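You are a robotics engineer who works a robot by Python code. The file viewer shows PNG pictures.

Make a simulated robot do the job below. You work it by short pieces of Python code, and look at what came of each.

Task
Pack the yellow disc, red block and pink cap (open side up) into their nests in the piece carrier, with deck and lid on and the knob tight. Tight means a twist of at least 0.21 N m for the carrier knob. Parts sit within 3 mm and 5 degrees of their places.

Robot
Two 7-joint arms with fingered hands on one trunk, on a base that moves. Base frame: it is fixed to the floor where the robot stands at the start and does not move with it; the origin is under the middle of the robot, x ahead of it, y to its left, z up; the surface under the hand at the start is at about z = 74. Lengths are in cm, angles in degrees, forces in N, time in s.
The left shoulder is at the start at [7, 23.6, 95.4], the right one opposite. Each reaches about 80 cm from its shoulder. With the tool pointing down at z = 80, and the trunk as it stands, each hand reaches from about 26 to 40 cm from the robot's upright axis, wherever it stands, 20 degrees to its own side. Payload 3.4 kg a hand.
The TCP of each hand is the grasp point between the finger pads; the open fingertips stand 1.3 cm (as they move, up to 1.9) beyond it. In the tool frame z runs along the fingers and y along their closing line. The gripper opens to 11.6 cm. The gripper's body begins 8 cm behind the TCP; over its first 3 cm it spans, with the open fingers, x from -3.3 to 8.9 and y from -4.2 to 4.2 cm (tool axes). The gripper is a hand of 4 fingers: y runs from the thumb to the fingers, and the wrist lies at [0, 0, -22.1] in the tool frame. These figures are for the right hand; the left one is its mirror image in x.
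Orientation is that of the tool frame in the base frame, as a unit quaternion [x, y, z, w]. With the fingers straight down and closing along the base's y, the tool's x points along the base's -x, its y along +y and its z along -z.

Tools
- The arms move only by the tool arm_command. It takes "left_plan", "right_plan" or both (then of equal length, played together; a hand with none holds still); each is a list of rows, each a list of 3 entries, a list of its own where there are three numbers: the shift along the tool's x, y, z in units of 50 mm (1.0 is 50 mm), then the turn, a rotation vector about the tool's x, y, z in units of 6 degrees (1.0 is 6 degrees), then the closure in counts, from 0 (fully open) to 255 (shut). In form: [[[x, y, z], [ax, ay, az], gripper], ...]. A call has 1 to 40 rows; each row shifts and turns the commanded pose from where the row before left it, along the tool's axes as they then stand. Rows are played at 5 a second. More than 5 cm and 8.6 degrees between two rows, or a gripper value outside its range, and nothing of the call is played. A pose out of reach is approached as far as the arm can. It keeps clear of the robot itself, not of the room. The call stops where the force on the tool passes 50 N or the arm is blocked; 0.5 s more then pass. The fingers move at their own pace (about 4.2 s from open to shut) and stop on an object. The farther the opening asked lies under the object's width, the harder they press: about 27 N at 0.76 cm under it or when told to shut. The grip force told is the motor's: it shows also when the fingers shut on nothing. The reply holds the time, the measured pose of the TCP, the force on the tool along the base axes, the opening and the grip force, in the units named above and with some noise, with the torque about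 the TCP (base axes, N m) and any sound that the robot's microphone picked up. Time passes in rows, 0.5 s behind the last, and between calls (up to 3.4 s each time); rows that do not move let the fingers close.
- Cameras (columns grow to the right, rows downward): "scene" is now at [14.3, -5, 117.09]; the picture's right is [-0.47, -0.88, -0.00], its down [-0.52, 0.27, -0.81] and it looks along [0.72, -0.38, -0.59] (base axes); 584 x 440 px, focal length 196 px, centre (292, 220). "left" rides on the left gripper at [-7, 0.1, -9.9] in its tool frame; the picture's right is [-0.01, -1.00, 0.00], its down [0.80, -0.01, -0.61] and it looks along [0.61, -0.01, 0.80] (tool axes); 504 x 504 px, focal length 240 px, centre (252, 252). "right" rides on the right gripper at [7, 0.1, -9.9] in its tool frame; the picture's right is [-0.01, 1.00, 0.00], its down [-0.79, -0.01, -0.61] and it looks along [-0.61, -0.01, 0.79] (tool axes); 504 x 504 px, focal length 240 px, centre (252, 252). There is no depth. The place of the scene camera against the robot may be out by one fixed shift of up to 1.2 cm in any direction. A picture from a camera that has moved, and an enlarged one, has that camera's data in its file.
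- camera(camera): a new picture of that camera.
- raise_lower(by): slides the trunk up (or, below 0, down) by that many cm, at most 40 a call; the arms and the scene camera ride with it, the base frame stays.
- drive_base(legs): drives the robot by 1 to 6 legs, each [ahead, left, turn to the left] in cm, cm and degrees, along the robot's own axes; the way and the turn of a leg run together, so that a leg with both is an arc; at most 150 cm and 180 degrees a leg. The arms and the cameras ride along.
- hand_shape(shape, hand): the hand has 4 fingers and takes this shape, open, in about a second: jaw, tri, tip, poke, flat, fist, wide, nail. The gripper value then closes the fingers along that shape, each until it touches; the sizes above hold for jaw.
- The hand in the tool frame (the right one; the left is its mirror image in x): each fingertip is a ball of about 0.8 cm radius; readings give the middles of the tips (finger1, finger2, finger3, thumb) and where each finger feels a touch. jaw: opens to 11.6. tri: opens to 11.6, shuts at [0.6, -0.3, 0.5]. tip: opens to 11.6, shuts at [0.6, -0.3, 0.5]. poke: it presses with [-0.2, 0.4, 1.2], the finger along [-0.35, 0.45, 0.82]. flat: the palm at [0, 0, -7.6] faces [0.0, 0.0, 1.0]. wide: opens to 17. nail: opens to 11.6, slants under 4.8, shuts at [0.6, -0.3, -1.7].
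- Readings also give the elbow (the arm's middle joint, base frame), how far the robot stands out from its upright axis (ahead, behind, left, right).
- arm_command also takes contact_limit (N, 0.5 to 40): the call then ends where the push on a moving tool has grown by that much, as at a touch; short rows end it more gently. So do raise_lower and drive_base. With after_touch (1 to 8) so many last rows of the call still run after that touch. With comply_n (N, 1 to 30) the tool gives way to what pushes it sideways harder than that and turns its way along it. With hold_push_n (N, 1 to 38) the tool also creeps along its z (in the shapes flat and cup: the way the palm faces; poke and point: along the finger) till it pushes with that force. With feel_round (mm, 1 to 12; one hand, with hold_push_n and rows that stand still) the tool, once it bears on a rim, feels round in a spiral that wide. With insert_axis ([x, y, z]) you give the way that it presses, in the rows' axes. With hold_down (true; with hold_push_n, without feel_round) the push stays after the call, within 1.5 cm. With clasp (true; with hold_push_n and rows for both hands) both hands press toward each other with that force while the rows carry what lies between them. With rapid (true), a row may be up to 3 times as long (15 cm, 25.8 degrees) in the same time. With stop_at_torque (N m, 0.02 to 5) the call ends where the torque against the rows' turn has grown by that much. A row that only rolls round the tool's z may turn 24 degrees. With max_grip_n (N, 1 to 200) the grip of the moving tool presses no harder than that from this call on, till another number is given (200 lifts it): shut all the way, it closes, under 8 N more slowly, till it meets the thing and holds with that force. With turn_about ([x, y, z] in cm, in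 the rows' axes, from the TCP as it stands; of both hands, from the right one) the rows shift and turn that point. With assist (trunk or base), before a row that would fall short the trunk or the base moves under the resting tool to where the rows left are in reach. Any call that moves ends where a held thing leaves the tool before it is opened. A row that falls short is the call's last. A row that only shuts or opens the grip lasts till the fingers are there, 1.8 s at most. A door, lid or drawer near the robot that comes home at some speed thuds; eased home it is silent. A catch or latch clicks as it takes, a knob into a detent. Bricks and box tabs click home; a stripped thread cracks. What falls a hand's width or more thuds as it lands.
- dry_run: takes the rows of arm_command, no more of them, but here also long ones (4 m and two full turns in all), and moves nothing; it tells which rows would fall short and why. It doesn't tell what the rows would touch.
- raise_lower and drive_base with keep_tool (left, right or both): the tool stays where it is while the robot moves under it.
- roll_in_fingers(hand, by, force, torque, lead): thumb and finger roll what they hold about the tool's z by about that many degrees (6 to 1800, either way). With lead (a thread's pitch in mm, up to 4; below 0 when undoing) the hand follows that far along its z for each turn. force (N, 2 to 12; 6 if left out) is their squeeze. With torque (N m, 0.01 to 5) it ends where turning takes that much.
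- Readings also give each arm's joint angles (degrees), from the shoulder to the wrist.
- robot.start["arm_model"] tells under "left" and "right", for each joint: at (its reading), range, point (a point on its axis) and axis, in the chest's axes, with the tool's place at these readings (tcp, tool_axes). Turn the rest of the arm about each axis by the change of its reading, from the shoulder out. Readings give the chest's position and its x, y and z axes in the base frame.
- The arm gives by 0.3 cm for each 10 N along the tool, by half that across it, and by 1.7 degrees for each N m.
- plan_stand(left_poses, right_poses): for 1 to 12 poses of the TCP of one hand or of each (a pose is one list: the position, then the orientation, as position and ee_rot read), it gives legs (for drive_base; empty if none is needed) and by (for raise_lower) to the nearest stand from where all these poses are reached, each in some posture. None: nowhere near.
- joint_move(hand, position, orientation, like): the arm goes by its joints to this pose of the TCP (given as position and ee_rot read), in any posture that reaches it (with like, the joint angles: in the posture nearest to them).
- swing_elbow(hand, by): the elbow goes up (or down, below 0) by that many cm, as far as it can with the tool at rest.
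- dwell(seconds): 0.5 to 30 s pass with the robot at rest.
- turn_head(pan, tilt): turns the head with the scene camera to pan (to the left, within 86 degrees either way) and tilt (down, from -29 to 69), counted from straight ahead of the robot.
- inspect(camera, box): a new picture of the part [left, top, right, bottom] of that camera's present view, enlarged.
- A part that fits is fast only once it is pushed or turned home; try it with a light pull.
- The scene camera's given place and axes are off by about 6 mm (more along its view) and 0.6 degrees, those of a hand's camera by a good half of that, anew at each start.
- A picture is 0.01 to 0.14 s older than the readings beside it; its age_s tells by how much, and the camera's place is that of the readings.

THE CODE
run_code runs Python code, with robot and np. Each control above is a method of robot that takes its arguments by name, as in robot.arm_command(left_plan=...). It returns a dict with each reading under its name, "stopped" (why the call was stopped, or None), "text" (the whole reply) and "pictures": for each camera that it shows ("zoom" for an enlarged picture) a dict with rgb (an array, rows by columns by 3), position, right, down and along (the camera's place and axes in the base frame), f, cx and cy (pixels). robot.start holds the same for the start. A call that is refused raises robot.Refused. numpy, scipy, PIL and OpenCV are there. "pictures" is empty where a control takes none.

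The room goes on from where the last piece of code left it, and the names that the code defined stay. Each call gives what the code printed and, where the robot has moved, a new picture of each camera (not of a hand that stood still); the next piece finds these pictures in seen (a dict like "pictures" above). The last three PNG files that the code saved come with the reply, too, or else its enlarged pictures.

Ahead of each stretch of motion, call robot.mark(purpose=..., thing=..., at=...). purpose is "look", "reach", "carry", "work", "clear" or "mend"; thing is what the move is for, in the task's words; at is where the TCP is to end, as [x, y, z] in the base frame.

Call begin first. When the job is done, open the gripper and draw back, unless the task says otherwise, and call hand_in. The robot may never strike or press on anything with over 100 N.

Request:
begin()

```text
The code runs in /workdir/runs/start0.
time: 0.0
left_position: [44.71, -7.91, 99.72]
left_ee_rot: [0.0, 1.0, 0.001, 0.0]
left_wrist_force: [-0.5, 0.4, -0.3]
left_ft_torque: [-0.02, 0.0, 0.02]
left_finger_gap: 11.59
left_grasp_force: 0.2
left_shape: jaw
left_fingertips: [[-1.91, 6.59, 0.5], [1.9, 6.63, 0.54], [1.94, -6.57, 0.56], [-1.89, -6.6, 0.5]]
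left_joint angles: [118.1, -12.0, -74.7, 44.4, -75.7, 115.2, -26.6]
left_elbow: [29.47, 15.06, 108.47]
right_position: [36.8, -45.11, 101.19]
right_ee_rot: [0.001, 1.0, 0.001, 0.0]
right_wrist_force: [0.1, 0.7, 0.2]
right_ft_torque: [0.0, -0.02, -0.01]
right_finger_gap: 11.57
right_grasp_force: 0.1
right_shape: jaw
right_fingertips: [[1.87, 6.63, 0.52], [-1.88, 6.57, 0.45], [-1.92, -6.59, 0.5], [1.95, -6.59, 0.5]]
right_joint angles: [1.1, 119.7, 24.2, 86.5, 120.9, -113.8, -80.6]
right_elbow: [9.18, -46.65, 109.73]
trunk travel left (down, up): [-46.0, 48.0]
robot x, y, heading: [0.06, 0.0, -0.1]
stands out: [54.2, 26.3, 29.7, 53.9]
chest position: [0.29, -0.17, 95.3]
chest axes: [[1.0, 0.0, -0.0023], [0.0, 1.0, 0.0019], [0.0023, -0.0019, 1.0]]
head pan, tilt: [-27.9, 35.7]
at 0 s; pictures: scene, right, left
```

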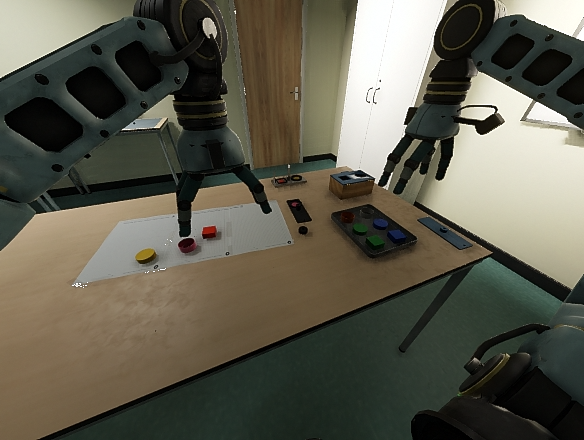

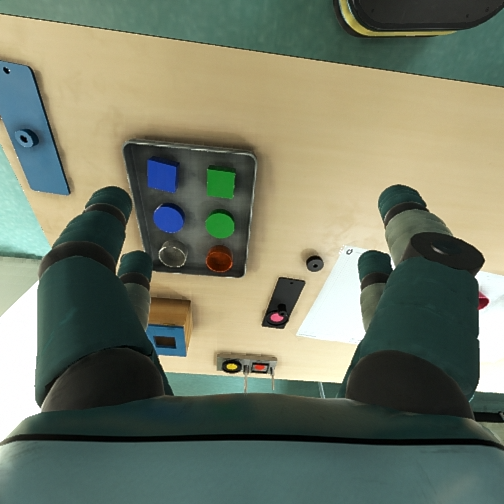

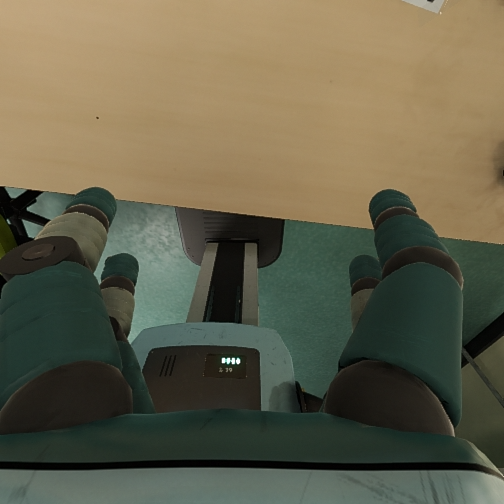

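```python
from PIL import Image
import json
for k,v in robot.start['pictures'].items():
    print(k,{a:(b if a!='rgb' else b.shape) for a,b in v.items()})
print(robot.start.keys())
print(robot.start['arm_model'])
Z={}
def zoom(cam,box,name):
    r=robot.inspect(camera=cam,box=box)
    p=r['pictures']['zoom']
    Z[name]=p
    Image.fromarray(p['rgb']).save(name+'.png')
    print(name,{a:(np.round(b,3).tolist() if a!='rgb' else b.shape) for a,b in p.items()})
    return p
zoom('scene',[250,155,350,245],'s1')
zoom('right',[200,240,350,400],'r1')
zoom('scene',[125,200,235,280],'s2')
```

```text
scene {'position': array([ 14.3 ,  -5.  , 117.09]), 'right': array([-4.677e-01, -8.839e-01, -7.000e-04]), 'down': array([-0.518 ,  0.2747, -0.81  ]), 'along': array([ 0.7162, -0.3785, -0.5864]), 'f': 196.0, 'cx': 292.0, 'cy': 220.0, 'age_s': 0.118, 'rgb': (440, 584, 3)}
right {'position': array([ 29.78, -44.91, 111.09]), 'right': array([ 9.9e-03,  1.0e+00, -9.0e-04]), 'down': array([ 0.7943, -0.0073,  0.6074]), 'along': array([ 0.6074, -0.0068, -0.7943]), 'f': 239.5, 'cx': 252.0, 'cy': 252.0, 'age_s': 0.118, 'rgb': (504, 504, 3)}
left {'position': array([ 51.73,  -7.9 , 109.69]), 'right': array([ 0.009 , -1.    , -0.0023]), 'down': array([-0.794 , -0.0086,  0.6077]), 'along': array([-0.6077, -0.0036, -0.7941]), 'f': 239.5, 'cx': 252.0, 'cy': 252.0, 'age_s': 0.101, 'rgb': (504, 504, 3)}
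dict_keys(['stopped', 'text', 'time', 'left_position', 'left_ee_rot', 'left_wrist_force', 'left_ft_torque', 'left_finger_gap', 'left_grasp_force', 'left_shape', 'left_fingertips', 'left_joint angles', 'left_elbow', 'right_position', 'right_ee_rot', 'right_wrist_force', 'right_ft_torque', 'right_finger_gap', 'right_grasp_force', 'right_shape', 'right_fingertips', 'right_joint angles', 'right_elbow', 'trunk travel left (down, up)', 'robot x, y, heading', 'stands out', 'chest position', 'chest axes', 'head pan, tilt', 'pictures', 'arm_model'])
{'left': {'at': [118.14, -11.98, -74.68, 44.43, -75.7, 115.17, -26.61], 'range': [[-66.0, 170.0], [-23.0, 147.0], [-147.0, 147.0], [2.0, 144.0], [-164.0, 164.0], [-115.0, 115.0], [-172.0, 172.0]], 'point': [[6.78, 17.1, -0.01], [6.78, 23.79, -0.02], [13.85, 22.1, 3.78], [29.48, 15.44, 13.06], [35.75, 9.11, 17.87], [44.09, -7.57, 26.73], [44.11, -7.58, 21.23]], 'axis': [[0.0, -1.0, 0.0019], [-0.4737, 0.0017, 0.8807], [-0.8615, 0.2067, -0.4638], [0.4086, -0.2601, -0.8749], [-0.4042, 0.8079, -0.4289], [0.8939, 0.4483, 0.0019], [-0.0035, 0.0028, 1.0]], 'slides': [False, False, False, False, False, False, False], 'tcp': [44.17, -7.63, 4.58], 'tool_axes': [[-1.0, -0.0004, -0.0035], [-0.0004, 1.0, -0.0028], [0.0035, -0.0028, -1.0]]}, 'right': {'at': [1.1, 119.69, 24.24, 86.5, 120.94, -113.75, -80.59], 'range': [[-66.0, 170.0], [-23.0, 147.0], [-147.0, 147.0], [2.0, 144.0], [-164.0, 164.0], [-115.0, 115.0], [-172.0, 172.0]], 'point': [[6.78, -16.73, 0.06], [6.78, -23.42, 0.07], [6.7, -30.54, 4.15], [9.08, -46.57, 14.74], [17.65, -47.63, 20.03], [36.26, -44.52, 28.4], [36.28, -44.53, 22.9]], 'axis': [[0.0, -1.0, 0.0019], [-0.9998, 0.0, -0.0215], [-0.0107, -0.8678, 0.4968], [-0.4276, 0.4531, 0.7822], [0.9016, 0.1507, 0.4055], [0.1633, -0.9866,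 0.0035], [0.0035, -0.0029, -1.0]], 'slides': [False, False, False, False, False, False, False], 'tcp': [36.34, -44.58, 6.26], 'tool_axes': [[-1.0, 0.0001, -0.0035], [0.0001, 1.0, -0.0029], [0.0035, -0.0029, -1.0]]}}
s1 {'position': [14.3, -5.0, 117.09], 'right': [-0.468, -0.884, -0.001], 'down': [-0.518, 0.275, -0.81], 'along': [0.716, -0.378, -0.586], 'f': 958.2, 'cx': 252.9, 'cy': 317.8, 'age_s': 0.118, 'rgb': (440, 584, 3)}
r1 {'position': [29.78, -44.91, 111.09], 'right': [0.01, 1.0, -0.001], 'down': [0.794, -0.007, 0.607], 'along': [0.607, -0.007, -0.794], 'f': 754.3, 'cx': 179.6, 'cy': 37.8, 'age_s': 0.118, 'rgb': (504, 504, 3)}
s2 {'position': [14.3, -5.0, 117.09], 'right': [-0.468, -0.884, -0.001], 'down': [-0.518, 0.275, -0.81], 'along': [0.716, -0.378, -0.586], 'f': 1040.6, 'cx': 886.6, 'cy': 113.8, 'age_s': 0.118, 'rgb': (440, 584, 3)}
at 0 s; pictures: s1.png, r1.png, s2.png
```

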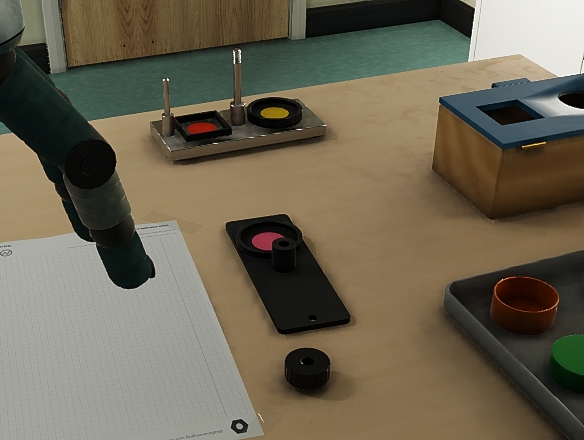

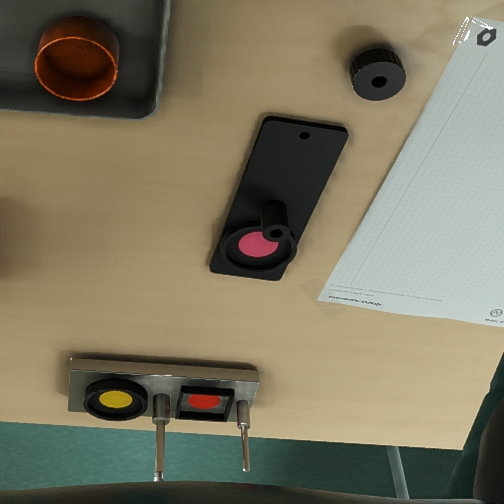

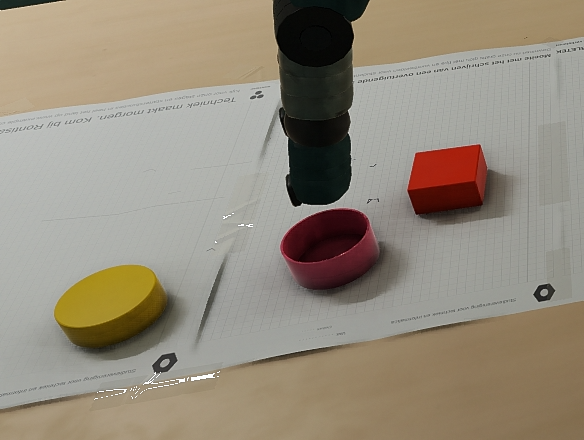

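```python
zoom('scene',[266,160,314,196],'s3')
zoom('right',[0,50,100,205],'r2')
zoom('scene',[410,205,480,257],'s4')
```

```text
s3 {'position': [14.3, -5.0, 117.09], 'right': [-0.468, -0.884, -0.001], 'down': [-0.518, 0.275, -0.81], 'along': [0.716, -0.378, -0.586], 'f': 2384.6, 'cx': 316.3, 'cy': 731.0, 'age_s': 0.118, 'rgb': (440, 584, 3)}
r2 {'position': [29.78, -44.91, 111.09], 'right': [0.01, 1.0, -0.001], 'down': [0.794, -0.007, 0.607], 'along': [0.607, -0.007, -0.794], 'f': 778.6, 'cx': 819.4, 'cy': 656.8, 'age_s': 0.118, 'rgb': (504, 504, 3)}
s4 {'position': [14.3, -5.0, 117.09], 'right': [-0.468, -0.884, -0.001], 'down': [-0.518, 0.275, -0.81], 'along': [0.716, -0.378, -0.586], 'f': 1635.2, 'cx': -984.5, 'cy': 128.2, 'age_s': 0.118, 'rgb': (440, 584, 3)}
at 0 s; pictures: s3.png, r2.png, s4.png
```

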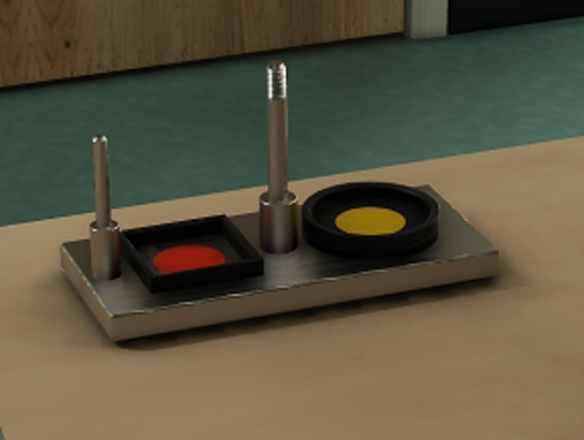

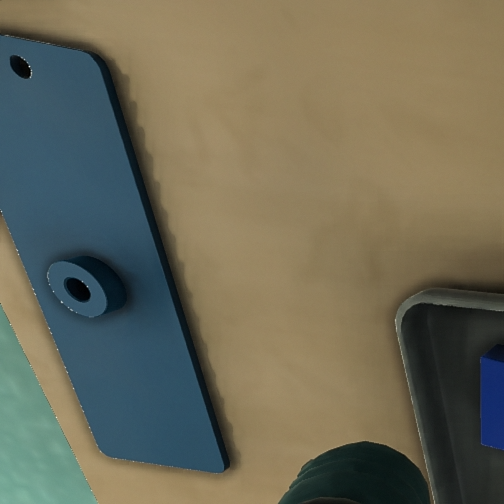

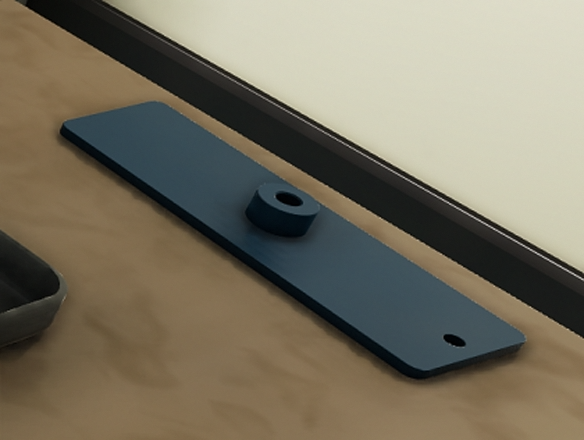

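```python
zoom('right',[210,335,285,410],'r3')
zoom('right',[255,270,315,335],'r4')
zoom('right',[300,249,330,279],'r5')
```

```text
r3 {'position': [29.78, -44.91, 111.09], 'right': [0.01, 1.0, -0.001], 'down': [0.794, -0.007, 0.607], 'along': [0.607, -0.007, -0.794], 'f': 1609.2, 'cx': 282.2, 'cy': -557.8, 'age_s': 0.118, 'rgb': (504, 504, 3)}
r4 {'position': [29.78, -44.91, 111.09], 'right': [0.01, 1.0, -0.001], 'down': [0.794, -0.007, 0.607], 'along': [0.607, -0.007, -0.794], 'f': 1856.8, 'cx': -3.9, 'cy': -139.6, 'age_s': 0.118, 'rgb': (504, 504, 3)}
r5 {'position': [29.78, -44.91, 111.09], 'right': [0.01, 1.0, -0.001], 'down': [0.794, -0.007, 0.607], 'along': [0.607, -0.007, -0.794], 'f': 3831.4, 'cx': -756.0, 'cy': 60.0, 'age_s': 0.118, 'rgb': (504, 504, 3)}
at 0 s; pictures: r3.png, r4.png, r5.png
```

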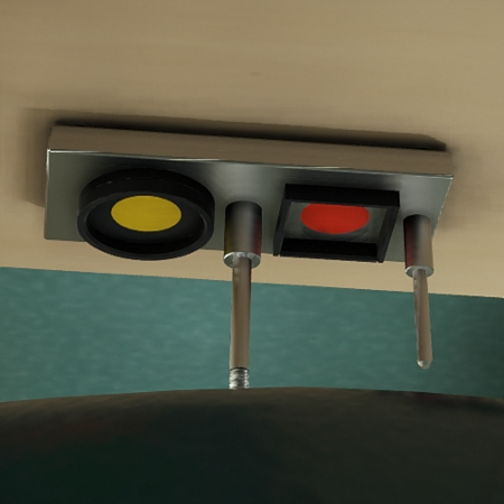

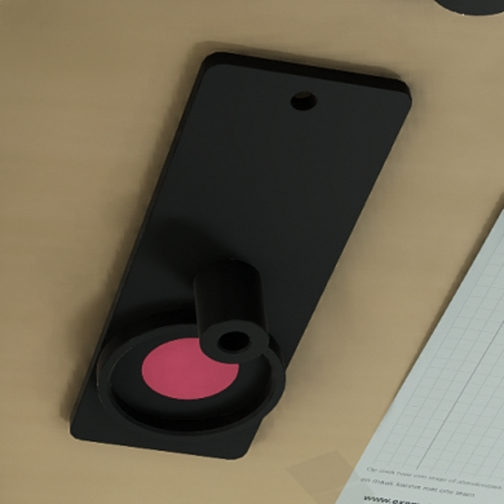

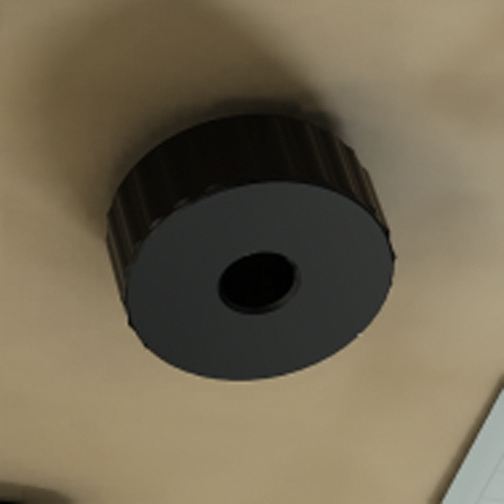

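```python
np.set_printoptions(precision=2,suppress=True,linewidth=150)
from scipy.spatial.transform import Rotation as Rot
def ray(p,u,v):
    if isinstance(p,str): p=Z[p]
    d=np.array(p['along'])+np.array(p['right'])*(u-p['cx'])/p['f']+np.array(p['down'])*(v-p['cy'])/p['f']
    return np.array(p['position'],float),d/np.linalg.norm(d)
def onz(p,u,v,z):
    o,d=ray(p,u,v); return o+d*(z-o[2])/d[2]
def proj(p,X):
    if isinstance(p,str): p=Z[p]
    d=np.array(X,float)-p['position']
    zz=d@p['along']
    return np.stack([p['cx']+p['f']*(d@p['right'])/zz,p['cy']+p['f']*(d@p['down'])/zz],-1)
def tri(*obs):
    A=np.zeros((3,3));b=np.zeros(3);rs=[]
    for p,u,v in obs:
        o,d=ray(p,u,v);M=np.eye(3)-np.outer(d,d);A+=M;b+=M@o;rs.append((o,M))
    X=np.linalg.solve(A,b)
    return X,[round(float(np.linalg.norm(M@(X-o))),2) for o,M in rs]
print('yellow nest',tri(('s3',371,221),('r3',146,213)))
print('red nest',tri(('s3',189,259),('r3',336,217)))
print('pin top',tri(('s3',100,136),('r3',424,366)))
print('pin shoulder',tri(('s3',105,226),('r3',420,270)))
print('stud shoulder',tri(('s3',279,197),('r3',242,258)))
print('base corners',tri(('s3',111,317),('r3',453,176)),tri(('s3',499,251),('r3',48,151)),tri(('s3',428,185),('r3',44,238)))
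print('deck hub',tri(('s1',284,243),('r4',234,343)))
print('deck hole',tri(('s1',312.5,318),('r4',304,101)))
print('pink nest',tri(('s1',268,241),('r4',190,368)))
print('knob',tri(('s1',307.5,361),('r5',259,282)))
print('lid hub',tri(('s4',289,199),('r2',77,289)))
print('lid hole',tri(('s4',455,340),('r2',21,67)))
for n,u,v,z in [('disc',106,295,75.3),('cap',325,235,76),('block',446,166,76)]:
    print(n,onz('s2',u,v,z))
S=robot.start['pictures']['scene']
for u,v in [(50,438),(300,333),(492,254),(345,167),(200,185),(50,211)]:
    print('table',onz(S,u,v,74))
for u,v in [(0,27),(504,88)]:
    print('table r',onz(robot.start['pictures']['right'],u,v,74))
for u,v in [(0,186),(504,244)]:
    print('table l',onz(robot.start['pictures']['left'],u,v,74))
```

```text
yellow nest (array([ 97.52, -51.46,  75.76]), [0.71, 0.71])
red nest (array([ 98.43, -43.3 ,  75.45]), [0.75, 0.75])
pin top (array([ 98.91, -39.86,  81.31]), [0.77, 0.77])
pin shoulder (array([ 98.8 , -39.78,  77.53]), [0.77, 0.77])
stud shoulder (array([ 97.95, -47.31,  77.5 ]), [0.69, 0.69])
base corners (array([ 95.41, -38.39,  75.24]), [0.76, 0.76]) (array([ 93.43, -55.34,  75.2 ]), [0.72, 0.72]) (array([100.89, -56.24,  75.16]), [0.7, 0.7])
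deck hub (array([ 72.9 , -38.59,  76.56]), [0.67, 0.67])
deck hole (array([ 65.54, -36.95,  74.2 ]), [0.67, 0.67])
pink nest (array([ 77.13, -39.43,  74.23]), [0.66, 0.66])
knob (array([ 59.77, -33.05,  75.43]), [0.63, 0.63])
lid hub (array([ 37.22, -77.74,  74.14]), [0.2, 0.2])
lid hole (array([ 29.51, -76.12,  73.11]), [0.16, 0.16])
disc [70.46 14.11 75.3 ]
cap [69.15  2.88 76.  ]
block [72.53 -4.38 76.  ]
table [35.1  24.52 74.  ]
table [ 30.6  -15.48  74.  ]
table [ 23.13 -78.01  74.  ]
table [ 99.86 -86.1   74.  ]
table [114.67  -6.24  74.  ]
table [117.83  50.03  74.  ]
table r [ 25.72 -73.52  74.  ]
table r [ 32.04 -12.74  74.  ]
table l [36.91 31.21 74.  ]
table l [ 26.75 -54.02  74.  ]
at 0 s; pictures: none, as the robot has not moved
```

```python
Image.fromarray(S['rgb']).resize((1168,880),Image.LANCZOS).save('S.png')
Image.fromarray(robot.start['pictures']['left']['rgb']).resize((1008,1008),Image.LANCZOS).save('L.png')
Image.fromarray(robot.start['pictures']['right']['rgb']).resize((1008,1008),Image.LANCZOS).save('R.png')
q=[0,1,0,0]
for nm,kw in [('carrierR',dict(right_poses=[[97,-47,78]+q,[97,-47,92]+q])),
 ('carrierL',dict(left_poses=[[97,-47,78]+q,[97,-47,92]+q])),
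 ('discL',dict(left_poses=[[70,14,76]+q])),
 ('deckR',dict(right_poses=[[73,-38,76]+q])),
 ('all',dict(right_poses=[[73,-38,76]+q,[97,-47,78]+q,[70,14,76]+q])),
 ]:
    try:
        r=robot.plan_stand(**kw);print(nm,r['text'])
    except Exception as e: print(nm,e)
```

```text
carrierR legs: [[60.0, -82.5, 0.0], [0.0, 0.0, 90.0]]
by: 10.0
carrierL legs: [[60.0, -97.5, 0.0]]
by: 0.0
discL legs: [[22.5, 0.0, 0.0]]
by: 0.0
deckR legs: [[22.5, 0.0, 0.0]]
by: 0.0
all legs: None
by: None
at 0 s; pictures: scene, S.png, L.png, R.png
```

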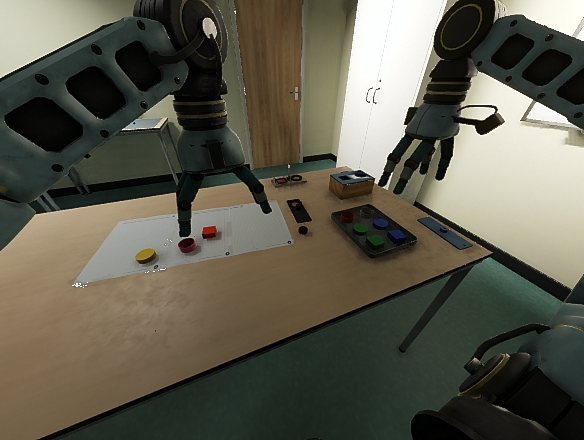

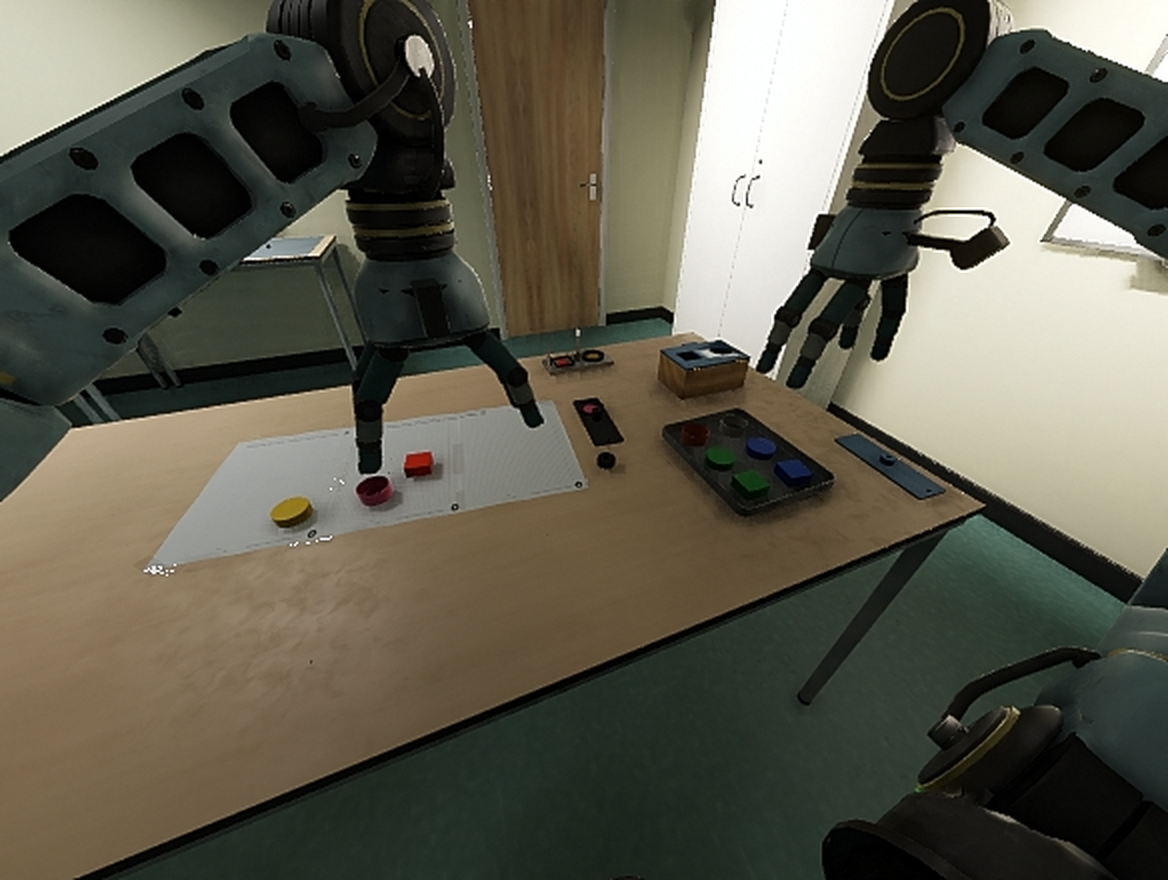

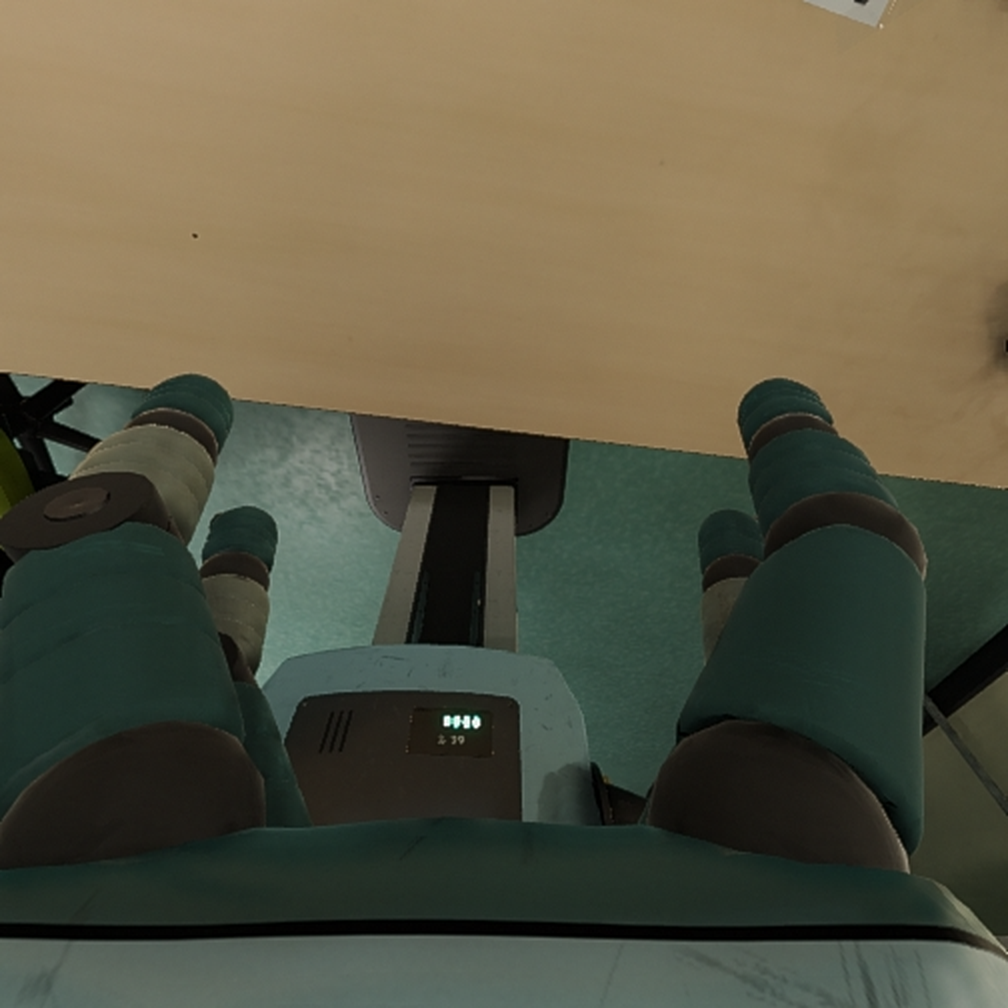

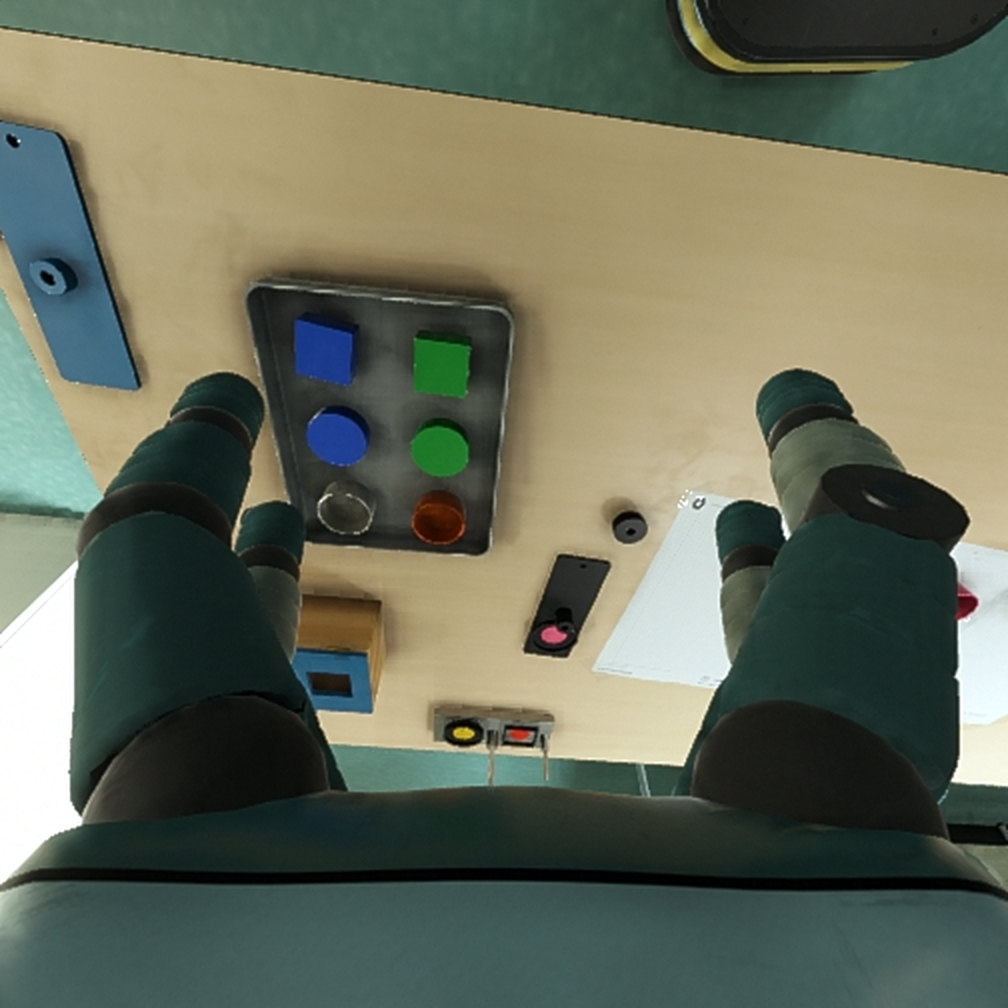

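```python
L0=robot.start['pictures']['left'];R0=robot.start['pictures']['right']
def ony(p,u,v,y):
    o,d=ray(p,u,v);return o+d*(y-o[1])/d[1]
print('column',ony(L0,464/2,484/2,0),ony(L0,446/2,643/2,0))
print('chest',ony(L0,420/2,655/2,0),ony(L0,411/2,694/2,0),ony(L0,440/2,645/2,0))
for u,v in [(985,535),(1110,600),(840,420),(805,700),(670,320),(510,340),(680,335),(180,385),(355,375)]:
    print('floor',u,v,onz(S,u/2,v/2,0))
print('base',onz(R0,700/2,65/2,10),onz(R0,880/2,68/2,10),onz(R0,670/2,0,10),onz(R0,1000/2,25/2,22),onz(R0,760/2,55/2,22),onz(R0,690/2,0/2,22))
print('chair',onz(L0,90/2,385/2,5),onz(L0,95/2,440/2,5),onz(L0,25/2,490/2,45))
AM=robot.start['arm_model']
def fk(hand,q,full=False):
    m=AM[hand];Rm=np.eye(3);t=np.zeros(3);pts=[]
    for i in range(7):
        a=np.array(m['axis'][i]);a=a/np.linalg.norm(a);p=np.array(m['point'][i])
        pts.append(Rm@p+t)
        Ri=Rot.from_rotvec(a*np.radians(q[i]-m['at'][i])).as_matrix()
        t=t+Rm@(p-Ri@p);Rm=Rm@Ri
    P=Rm@np.array(m['tcp'])+t;Rt=Rm@np.array(m['tool_axes']).T
    return (P,Rt,np.array(pts)) if full else (P,Rt)
for h in ['left','right']:
    print(h,fk(h,np.zeros(7),True))
for nm,kw in [('mid',dict(right_poses=[[78,0,78]+q])),('mid2',dict(right_poses=[[85,0,78]+q])),('mid3',dict(right_poses=[[92,0,78]+q])),('mid4',dict(right_poses=[[100,0,78]+q])),
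  ('lid+car',dict(right_poses=[[97,-47,78]+q,[37,-77,76]+q]))]:
    r=robot.plan_stand(**kw);print(nm,r['text'])
```

```text
column [-4.89 -0.   29.05] [-5.92  0.   67.27]
chest [11.56  0.   81.55] [12.71  0.   86.36] [-0.49  0.   71.58]
floor 985 535 [  31.07 -186.76    0.  ]
floor 1110 600 [  -1.36 -190.27    0.  ]
floor 840 420 [ 108.14 -213.14    0.  ]
floor 805 700 [ 25.65 -77.36   0.  ]
floor 670 320 [ 281.32 -232.03    0.  ]
floor 510 340 [303.18 -91.89   0.  ]
floor 680 335 [ 248.86 -216.79    0.  ]
floor 180 385 [329.55 117.52   0.  ]
floor 355 375 [293.06  18.93   0.  ]
base [ 21.06 -14.31  10.  ] [21.69 13.95 10.  ] [ 13.92 -20.41  10.  ] [18.56 20.89 22.  ] [ 21.17 -10.    22.  ] [ 15.83 -20.73  22.  ]
chair [ 5.3  87.88  5.  ] [-9.32 94.16  5.  ] [ 4.31 71.74 45.  ]
left (array([  6.96,  23.64, -79.88]), array([[ 0.,  1.,  0.],
       [ 1., -0., -0.],
       [-0.,  0., -1.]]), array([[  6.78,  17.1 ,  -0.01],
       [  6.78,  23.79,  -0.02],
       [  6.8 ,  23.78,  -8.23],
       [  9.71,  23.74, -27.37],
       [  6.86,  23.72, -37.08],
       [  6.91,  23.69, -57.73],
       [  6.92,  23.67, -63.23]]))
right (array([  6.96, -23.56, -79.78]), array([[ 0.,  1.,  0.],
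       [ 1., -0., -0.],
       [-0.,  0., -1.]]), array([[  6.78, -16.73,   0.06],
       [  6.78, -23.42,   0.07],
       [  6.81, -23.44,  -8.14],
       [  9.71, -23.48, -27.28],
       [  6.87, -23.49, -36.99],
       [  6.91, -23.53, -57.64],
       [  6.93, -23.53, -63.14]]))
mid legs: [[22.5, 7.5, 0.0], [0.0, 0.0, 15.0]]
by: 0.0
mid2 legs: [[30.0, 7.5, 0.0], [0.0, 0.0, 15.0]]
by: 0.0
mid3 legs: [[30.0, 7.5, 0.0], [0.0, 0.0, 30.0]]
by: 0.0
mid4 legs: [[30.0, 15.0, 0.0], [0.0, 0.0, 30.0]]
by: 0.0
lid+car legs: [[30.0, -22.5, 0.0], [0.0, 0.0, 15.0]]
by: 0.0
at 0 s; pictures: scene
```

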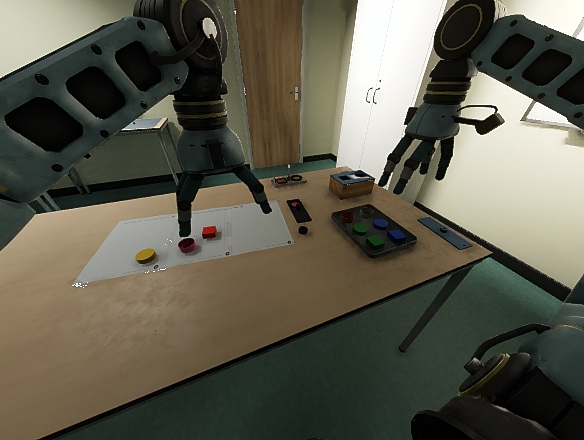

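```python
ST={'r':robot.start}
def upd(r,show=True,hands=('right',)):
    if 'right_position' in r: ST['r']=r
    if show:
        print('t',r.get('time'),'stopped:',r.get('stopped'))
        for k,v in r.items():
            if k in('text','pictures','stopped','time','arm_model','chest axes','stands out'): continue
            if k.startswith('left_') and 'left' not in hands: continue
            if k.startswith('right_') and 'right' not in hands: continue
            print(' ',k,v)
    return r
def pose(h='right',r=None):
    r=r or ST['r']; return np.array(r[h+'_position'],float),Rot.from_quat(r[h+'_ee_rot'])
def down(psi):
    c,s=np.cos(np.radians(psi)),np.sin(np.radians(psi))
    return Rot.from_matrix(np.array([[c,s,0],[s,-c,0],[0,0,-1]]).T)
def yaw(R):
    x=R.as_matrix()[:,0];return np.degrees(np.arctan2(x[1],x[0]))
def rounded(P,rad):
    P=[np.array(p,float) for p in P];out=[P[0]]
    for i in range(1,len(P)-1):
        a,b,c=P[i-1],P[i],P[i+1]
        la,lc=np.linalg.norm(a-b),np.linalg.norm(c-b)
        A=b+(a-b)/la*min(rad,la*0.5);C=b+(c-b)/lc*min(rad,lc*0.5)
        for t in np.linspace(0,1,15): out.append((1-t)**2*A+2*t*(1-t)*b+t*t*C)
    out.append(P[-1]);return np.array(out)
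def path(way,R1=None,g=0,h='right',v=3.8,w=7.0,rad=6,rs=(0,1),g0=None,gs=(0,1),start=None,nmin=2,rv=None):
    """smooth rows from the present pose through way points; the turn runs over the share rs of the way"""
    p0,R0_=start or pose(h)
    if R1 is None: R1=R0_
    pts=rounded([p0]+list(way),rad)
    s=np.r_[0,np.cumsum(np.linalg.norm(np.diff(pts,axis=0),axis=1))];Lt=max(s[-1],1e-9)
    if rv is None: rv=(R0_.inv()*R1).as_rotvec()
    ang=np.degrees(np.linalg.norm(rv))
    u=np.linspace(0,1,801);fr=np.clip((u-rs[0])/(rs[1]-rs[0]),0,1)
    cost=np.r_[0,np.cumsum(np.maximum(np.diff(u)*Lt/v,np.diff(fr)*ang/w))]+u*1e-9
    T=cost[-1];ramp=min(3.0,max(T,1));n=max(nmin,int(np.ceil(T+ramp)))
    tt=np.linspace(0,n,n*20+1);vel=np.minimum(1,np.minimum(tt,n-tt)/ramp);c=np.r_[0,np.cumsum((vel[1:]+vel[:-1])/2)];c=c/c[-1]*T
    uk=np.interp(c[::20],cost,u)
    rows=[];pp,Rp=p0,R0_
    for x in uk[1:]:
        p=np.array([np.interp(x*Lt,s,pts[:,i]) for i in range(3)])
        R=R0_*Rot.from_rotvec(rv*np.interp(x,u,fr))
        gg=g if g0 is None else g0+(g-g0)*np.clip((x-gs[0])/(gs[1]-gs[0]),0,1)
        rows.append([(Rp.inv().apply(p-pp)/5).tolist(),(np.degrees((Rp.inv()*R).as_rotvec())/6).tolist(),int(round(gg))])
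        pp,Rp=p,R
    return rows
def still(n,g): return [[[0,0,0],[0,0,0],int(g)] for _ in range(n)]
rows=path([[44,15,95],[35,35,88]],down(-132),0,'left')
print(len(rows));print(robot.dry_run(left_plan=rows)['text'])
r=robot.camera(camera='left');print(r.keys());print(r['text'])
zoom('left',[165,200,305,340],'l1')
```

```text
16
every row is in reach
left fingertips at the last pose, as now bent (base frame): [[31.1, 40.8, 87.4], [28.6, 38.0, 87.4], [38.4, 29.2, 87.5], [40.9, 32.0, 87.5]]
dict_keys(['stopped', 'text', 'taken', 'pictures'])
taken
l1 {'position': [51.73, -7.9, 109.69], 'right': [0.009, -1.0, -0.002], 'down': [-0.794, -0.009, 0.608], 'along': [-0.608, -0.004, -0.794], 'f': 862.1, 'cx': 313.2, 'cy': 187.2, 'age_s': 0.101, 'rgb': (504, 504, 3)}
at 0 s; pictures: scene, l1.png
```

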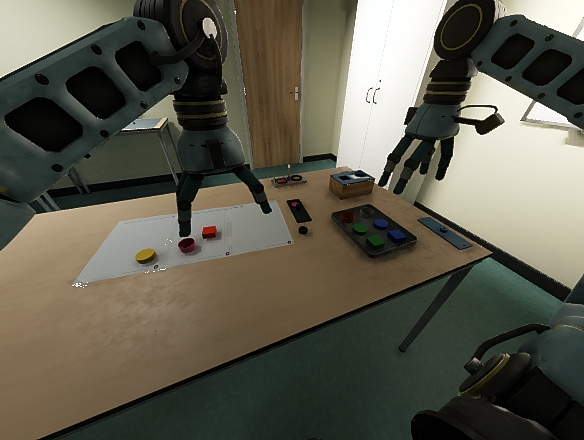

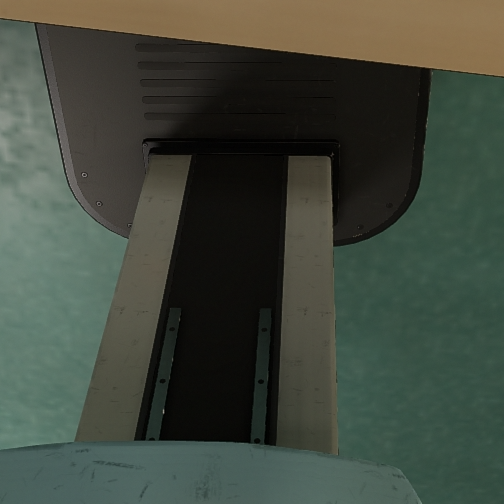

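```python
robot.mark(purpose='reach',thing='yellow disc',at=[70.5,14.1,76])
r=upd(robot.raise_lower(by=9),hands=('left','right'))
rows=path([[44,15,101],[35,35,92]],down(-132),0,'left',rad=15)
d=robot.dry_run(left_plan=rows);print(d['text'])
if d['text'].startswith('every row'):
    robot.mark(purpose='clear',thing='left hand, out of the way to the yellow disc',at=[35,35,92])
    r=upd(robot.arm_command(left_plan=rows),hands=('left','right'))
```

```text
t 1.7 stopped: None
  left_position [44.72, -8.06, 108.61]
  left_ee_rot [0.0, 1.0, 0.001, 0.0]
  left_wrist_force [-0.8, 0.8, -0.7]
  left_ft_torque [-0.01, 0.03, -0.03]
  left_finger_gap 11.59
  left_grasp_force 0.0
  left_shape jaw
  left_fingertips [[-1.91, 6.59, 0.5], [1.9, 6.63, 0.54], [1.94, -6.57, 0.56], [-1.89, -6.6, 0.5]]
  left_joint angles [117.8, -12.1, -74.4, 44.5, -76.1, 115.3, -26.5]
  left_elbow [29.71, 15.68, 117.27]
  right_position [36.79, -45.02, 110.03]
  right_ee_rot [0.001, 1.0, 0.001, 0.0]
  right_wrist_force [0.3, 0.7, 0.1]
  right_ft_torque [0.0, -0.02, 0.0]
  right_finger_gap 11.57
  right_grasp_force 0.0
  right_shape jaw
  right_fingertips [[1.87, 6.63, 0.52], [-1.88, 6.57, 0.45], [-1.92, -6.59, 0.5], [1.95, -6.59, 0.5]]
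  right_joint angles [1.0, 119.4, 24.3, 86.7, 120.8, -113.8, -80.4]
  right_elbow [9.4, -46.83, 118.87]
  trunk travel left (down, up) [-55.0, 39.0]
  robot x, y, heading [0.06, 0.0, -0.1]
  chest position [0.27, -0.23, 104.38]
  head pan, tilt [-27.9, 35.7]
every row is in reach
left fingertips at the last pose, as now bent (base frame): [[31.1, 41.0, 91.5], [28.6, 38.1, 91.5], [38.4, 29.3, 91.6], [40.9, 32.1, 91.6]]
t 6.3 stopped: None
  left_position [34.62, 35.15, 92.14]
  left_ee_rot [-0.408, 0.913, -0.003, -0.002]
  left_wrist_force [-0.7, -0.1, -0.5]
  left_ft_torque [0.01, 0.02, 0.0]
  left_finger_gap 11.59
  left_grasp_force 0.1
  left_shape jaw
  left_fingertips [[-1.91, 6.59, 0.5], [1.9, 6.63, 0.54], [1.94, -6.57, 0.56], [-1.89, -6.6, 0.5]]
  left_joint angles [117.2, 89.6, -97.5, 125.8, -77.8, 105.4, -3.9]
  left_elbow [9.83, 50.9, 105.81]
  right_position [36.9, -44.94, 110.31]
  right_ee_rot [0.001, 1.0, 0.001, 0.0]
  right_wrist_force [-0.4, -0.4, 0.6]
  right_ft_torque [-0.01, -0.03, -0.02]
  right_finger_gap 11.57
  right_grasp_force 0.1
  right_shape jaw
  right_fingertips [[1.87, 6.63, 0.52], [-1.88, 6.57, 0.45], [-1.92, -6.59, 0.5], [1.95, -6.59, 0.5]]
  right_joint angles [0.8, 119.5, 24.4, 86.3, 120.8, -113.7, -80.7]
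  right_elbow [9.32, -46.91, 119.33]
  left joints allow a turn about the tool's z of [160.0, -170.0]
  trunk travel left (down, up) [-55.0, 39.0]
  robot x, y, heading [0.06, 0.0, -0.1]
  chest position [0.12, 0.06, 104.37]
  head pan, tilt [-27.9, 35.7]
at 6 s; pictures: scene, right, left
```

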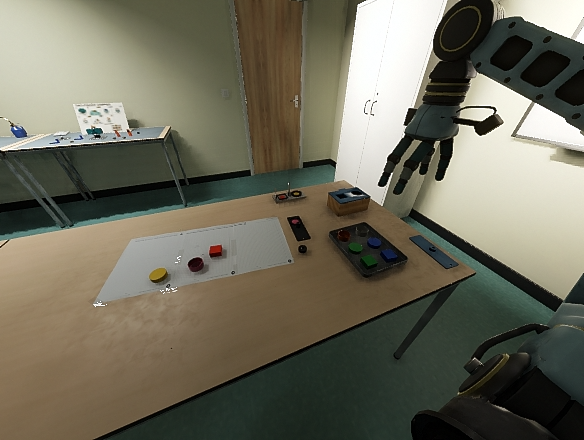

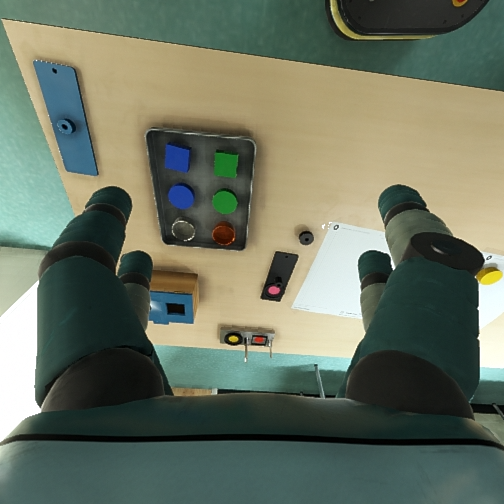

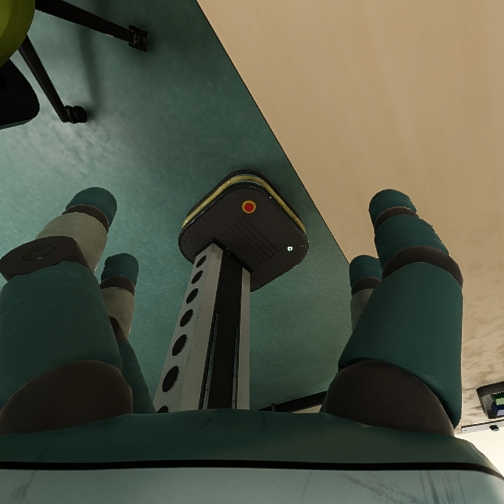

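```python
def zoom(cam,box,name,pr=False):
    r=robot.inspect(camera=cam,box=[int(round(b)) for b in box])
    p=dict(r['pictures']['zoom']);p['cam']=cam;p['state']=ST['r']
    Z[name]=p
    Image.fromarray(p['rgb']).save(name+'.png')
    if pr: print(name,{a:np.round(b,3).tolist() for a,b in p.items() if a not in('rgb','cam','state')})
    return p
def keep(tag):
    for c,p in seen.items():
        p=dict(p);p['cam']=c;p['state']=ST['r'];Z[tag+'_'+c]=p
keep('B')
zoom('left',[170,160,320,310],'l2',True)
zoom('right',[210,305,285,380],'r6',True)
zoom('right',[0,10,175,185],'r7')
```

```text
l2 {'position': [39.32, 40.51, 101.99], 'right': [0.75, -0.661, 0.004], 'down': [-0.526, -0.592, 0.611], 'along': [-0.401, -0.461, -0.792], 'f': 804.6, 'cx': 275.5, 'cy': 309.1, 'age_s': 0.123}
r6 {'position': [29.73, -44.91, 120.15], 'right': [0.009, 1.0, -0.0], 'down': [0.796, -0.007, 0.605], 'along': [0.605, -0.006, -0.796], 'f': 1609.2, 'cx': 282.2, 'cy': -356.2, 'age_s': 0.107}
at 6 s; pictures: l2.png, r6.png, r7.png
```

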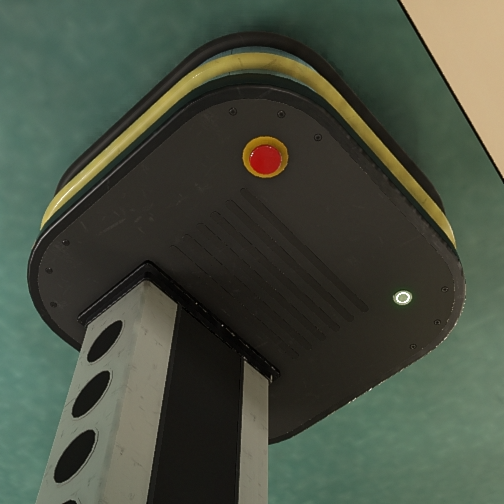

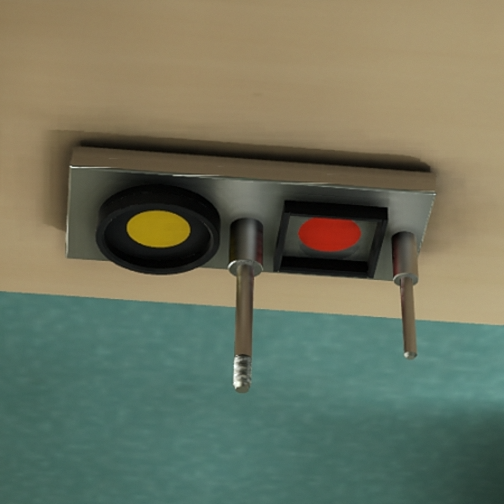

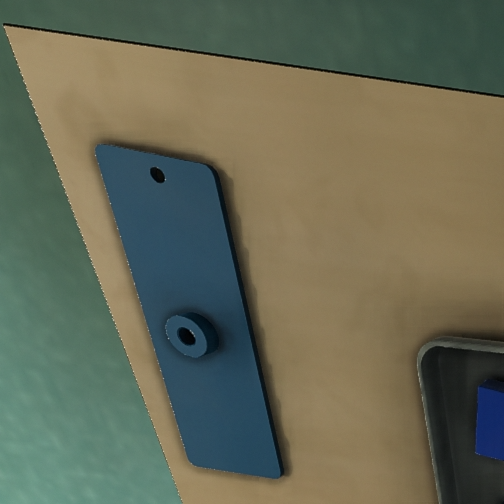

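```python
print('col L',tri(('l1',149,155),('l2',146,281)),'col R',tri(('l1',331,157),('l2',268,379)))
print('strip',tri(('l1',192,155),('l2',178,306)),tri(('l1',288,156),('l2',244,358)))
print('yellow',tri(('r3',146,213),('r6',158,229)),'red',tri(('r3',336,217),('r6',329,233)),'pin',tri(('r3',424,366),('r6',410,355)))
print('lid',tri(('r2',77,289),('r7',186,336)),tri(('r2',21,67),('r7',158,175)))
for z in (73.5,74,74.5):
    print(z,'yellow',onz('r6',158,229,z+1.2),'red',onz('r6',329,233,z+1.2),'edge',onz('r7',4,25,z),onz('r7',504,97,z),onz('B_right',504,90,z),onz('l2',399,0,z),onz('l2',504,180,z))
```

```text
col L (array([-5.76, 10.62, 28.94]), [0.12, 0.12]) col R (array([ -6.34, -10.29,  27.87]), [0.08, 0.08])
strip (array([-5.76,  5.7 , 28.8 ]), [0.07, 0.07]) (array([-5.77, -5.31, 28.56]), [0.07, 0.07])
yellow (array([ 97.  , -51.36,  76.82]), [0.01, 0.01]) red (array([ 97.38, -43.34,  76.83]), [0.01, 0.01]) pin (array([ 97.67, -39.95,  82.66]), [0.04, 0.04])
lid (array([ 37.01, -76.19,  75.78]), [0.05, 0.05]) (array([ 29.6 , -74.98,  74.38]), [0.05, 0.05])
73.5 yellow [100.29 -51.66  74.7 ] red [100.7  -43.27  74.7 ] edge [ 23.67 -80.11  73.5 ] [ 26.54 -56.24  73.5 ] [32.69 -4.24 73.5 ] [36.98 31.22 73.5 ] [35.98 22.76 73.5 ]
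74 yellow [ 99.51 -51.59  75.2 ] red [ 99.92 -43.29  75.2 ] edge [ 23.73 -79.74  74.  ] [ 26.58 -56.12  74.  ] [32.65 -4.67 74.  ] [37.02 31.38 74.  ] [36.04 23.08 74.  ]
74.5 yellow [ 98.73 -51.51  75.7 ] red [ 99.14 -43.31  75.7 ] edge [ 23.8  -79.36  74.5 ] [ 26.61 -56.    74.5 ] [32.62 -5.11 74.5 ] [37.06 31.54 74.5 ] [36.1  23.39 74.5 ]
at 6 s; pictures: none, as the robot has not moved
```

```python
zoom('right',[464,255,504,295],'r8')
zoom('scene',[140,230,235,300],'s5')
def to_robot(P,st):
    c,s=np.cos(np.radians(st[2])),np.sin(np.radians(st[2]));d=np.array(P[:2])-st[:2]
    return np.array([c*d[0]+s*d[1],-s*d[0]+c*d[1],P[2]])
st=np.array([27,-19.4,31])
for nm,P,psi in [('disc',[70.5,14.1,74.5],-120),('disc far',[71,15.1,74.5],-120),('nest',[97.5,-51.5,76.5],175),('nest+1',[98.7,-51.5,76.5],175),('nest+2',[99.7,-51.5,76.5],175),('stud hi',[99,-47.5,88],84),('deck',[73,-38.6,76],167),('knob',[60,-33,75],180),('lid',[37,-77,75],168)]:
    Pr=to_robot(P,st)
    rows=path([Pr+[0,0,8],Pr],down(psi-31),0,v=8,w=15)
    print(nm,Pr,np.linalg.norm(Pr+[0,0,22.1]-[6.9,-23.5,104.4]).round(1),len(rows),robot.dry_run(right_plan=rows)['text'][:600])
```

```text
disc [54.54  6.31 74.5 ] 56.7 12 right hand would fall short: row 7, 8, 9, 10, 11, 12 (row 7: joint 1, 2 at its end (1 is at the shoulder); short by 2.3 cm and 1.0 degrees; another posture of the arm reaches the last pose; with assist the robot looks for a place from which the rows are in reach)
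right fingertips at the last pose, as now bent (base frame): [[49.4, 11.2, 73.9], [52.7, 13.0, 73.9], [59.1, 1.5, 73.9], [55.8, -0.3, 73.9]]
disc far [55.48  6.91 74.5 ] 57.8 12 right hand would fall short: row 7, 8, 9, 10, 11, 12 (row 7: joint 1, 2 at its end (1 is at the shoulder); short by 3.0 cm and 1.0 degrees; another posture of the arm reaches the last pose; with assist the robot looks for a place from which the rows are in reach)
right fingertips at the last pose, as now bent (base frame): [[50.3, 11.8, 73.9], [53.6, 13.6, 73.9], [60.0, 2.1, 73.9], [56.7, 0.3, 73.9]]
nest [ 43.9  -63.83  76.5 ] 55.0 9 every row is in reach
right fingertips at the last pose, as now bent (base frame): [[46.0, -57.4, 76.1], [49.1, -59.6, 76.1], [41.4, -70.3, 76.1], [38.3, -68.1, 76.1]]
nest+1 [ 44.93 -64.44  76.5 ] 56.2 9 every row is in reach
right fingertips at the last pose, as now bent (base frame): [[47.1, -58.0, 76.1], [50.2, -60.2, 76.1], [42.4, -70.9, 76.1], [39.3, -68.7, 76.1]]
nest+2 [ 45.78 -64.96  76.5 ] 57.1 9 right hand would fall short: row 9 (row 9: joint 1, 5 at its end (1 is at the shoulder); short by 1.2 cm and 1.0 degrees; another posture of the arm reaches the last pose; with assist the robot looks for a place from which the rows are in reach)
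right fingertips at the last pose, as now bent (base frame): [[47.9, -58.5, 76.1], [51.0, -60.7, 76.1], [43.3, -71.4, 76.1], [40.2, -69.2, 76.1]]
stud hi [ 47.24 -61.17  88.  ] 55.5 12 every row is in reach
right fingertips at the last pose, as now bent (base frame): [[53.5, -63.6, 87.6], [51.2, -66.6, 87.6], [40.6, -58.7, 87.6], [42.9, -55.6, 87.5]]
deck [ 29.54 -40.15  76.  ] 28.8 8 every row is in reach
right fingertips at the last pose, as now bent (base frame): [[32.5, -34.1, 75.5], [35.3, -36.7, 75.5], [26.1, -46.2, 75.5], [23.4, -43.6, 75.5]]
knob [ 21.28 -28.65  75.  ] 16.9 9 right hand would fall short: row 5, 6, 7, 8, 9 (row 5: joint 4 at its end (1 is at the shoulder); short by 0.8 cm and 1.0 degrees; the last pose is in reach with the trunk moved by 15.0 cm; with assist the robot looks for a place from which the rows are in reach)
right fingertips at the last pose, as now bent (base frame): [[22.8, -22.0, 74.5], [26.1, -24.0, 74.5], [19.3, -35.3, 74.5], [16.0, -33.4, 74.5]]
lid [-21.09 -54.52  75.  ] 42.4 12 right hand would fall short: row 6, 7, 8, 9, 10, 11, 12 (row 6: joint 2, 6 at its end (1 is at the shoulder); short by 7.4 cm and 4.0 degrees; another posture of the arm reaches the last pose; with assist the robot looks for a place from which the rows are in reach)
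right fingertips at the last pose, as now bent (base frame): [[-18.2, -48.5, 74.5], [-15.4, -51.1, 74.5], [-24.4, -60.8, 74.6], [-27.2, -58.2, 74.6]]
at 6 s; pictures: scene, r8.png, s5.png
```

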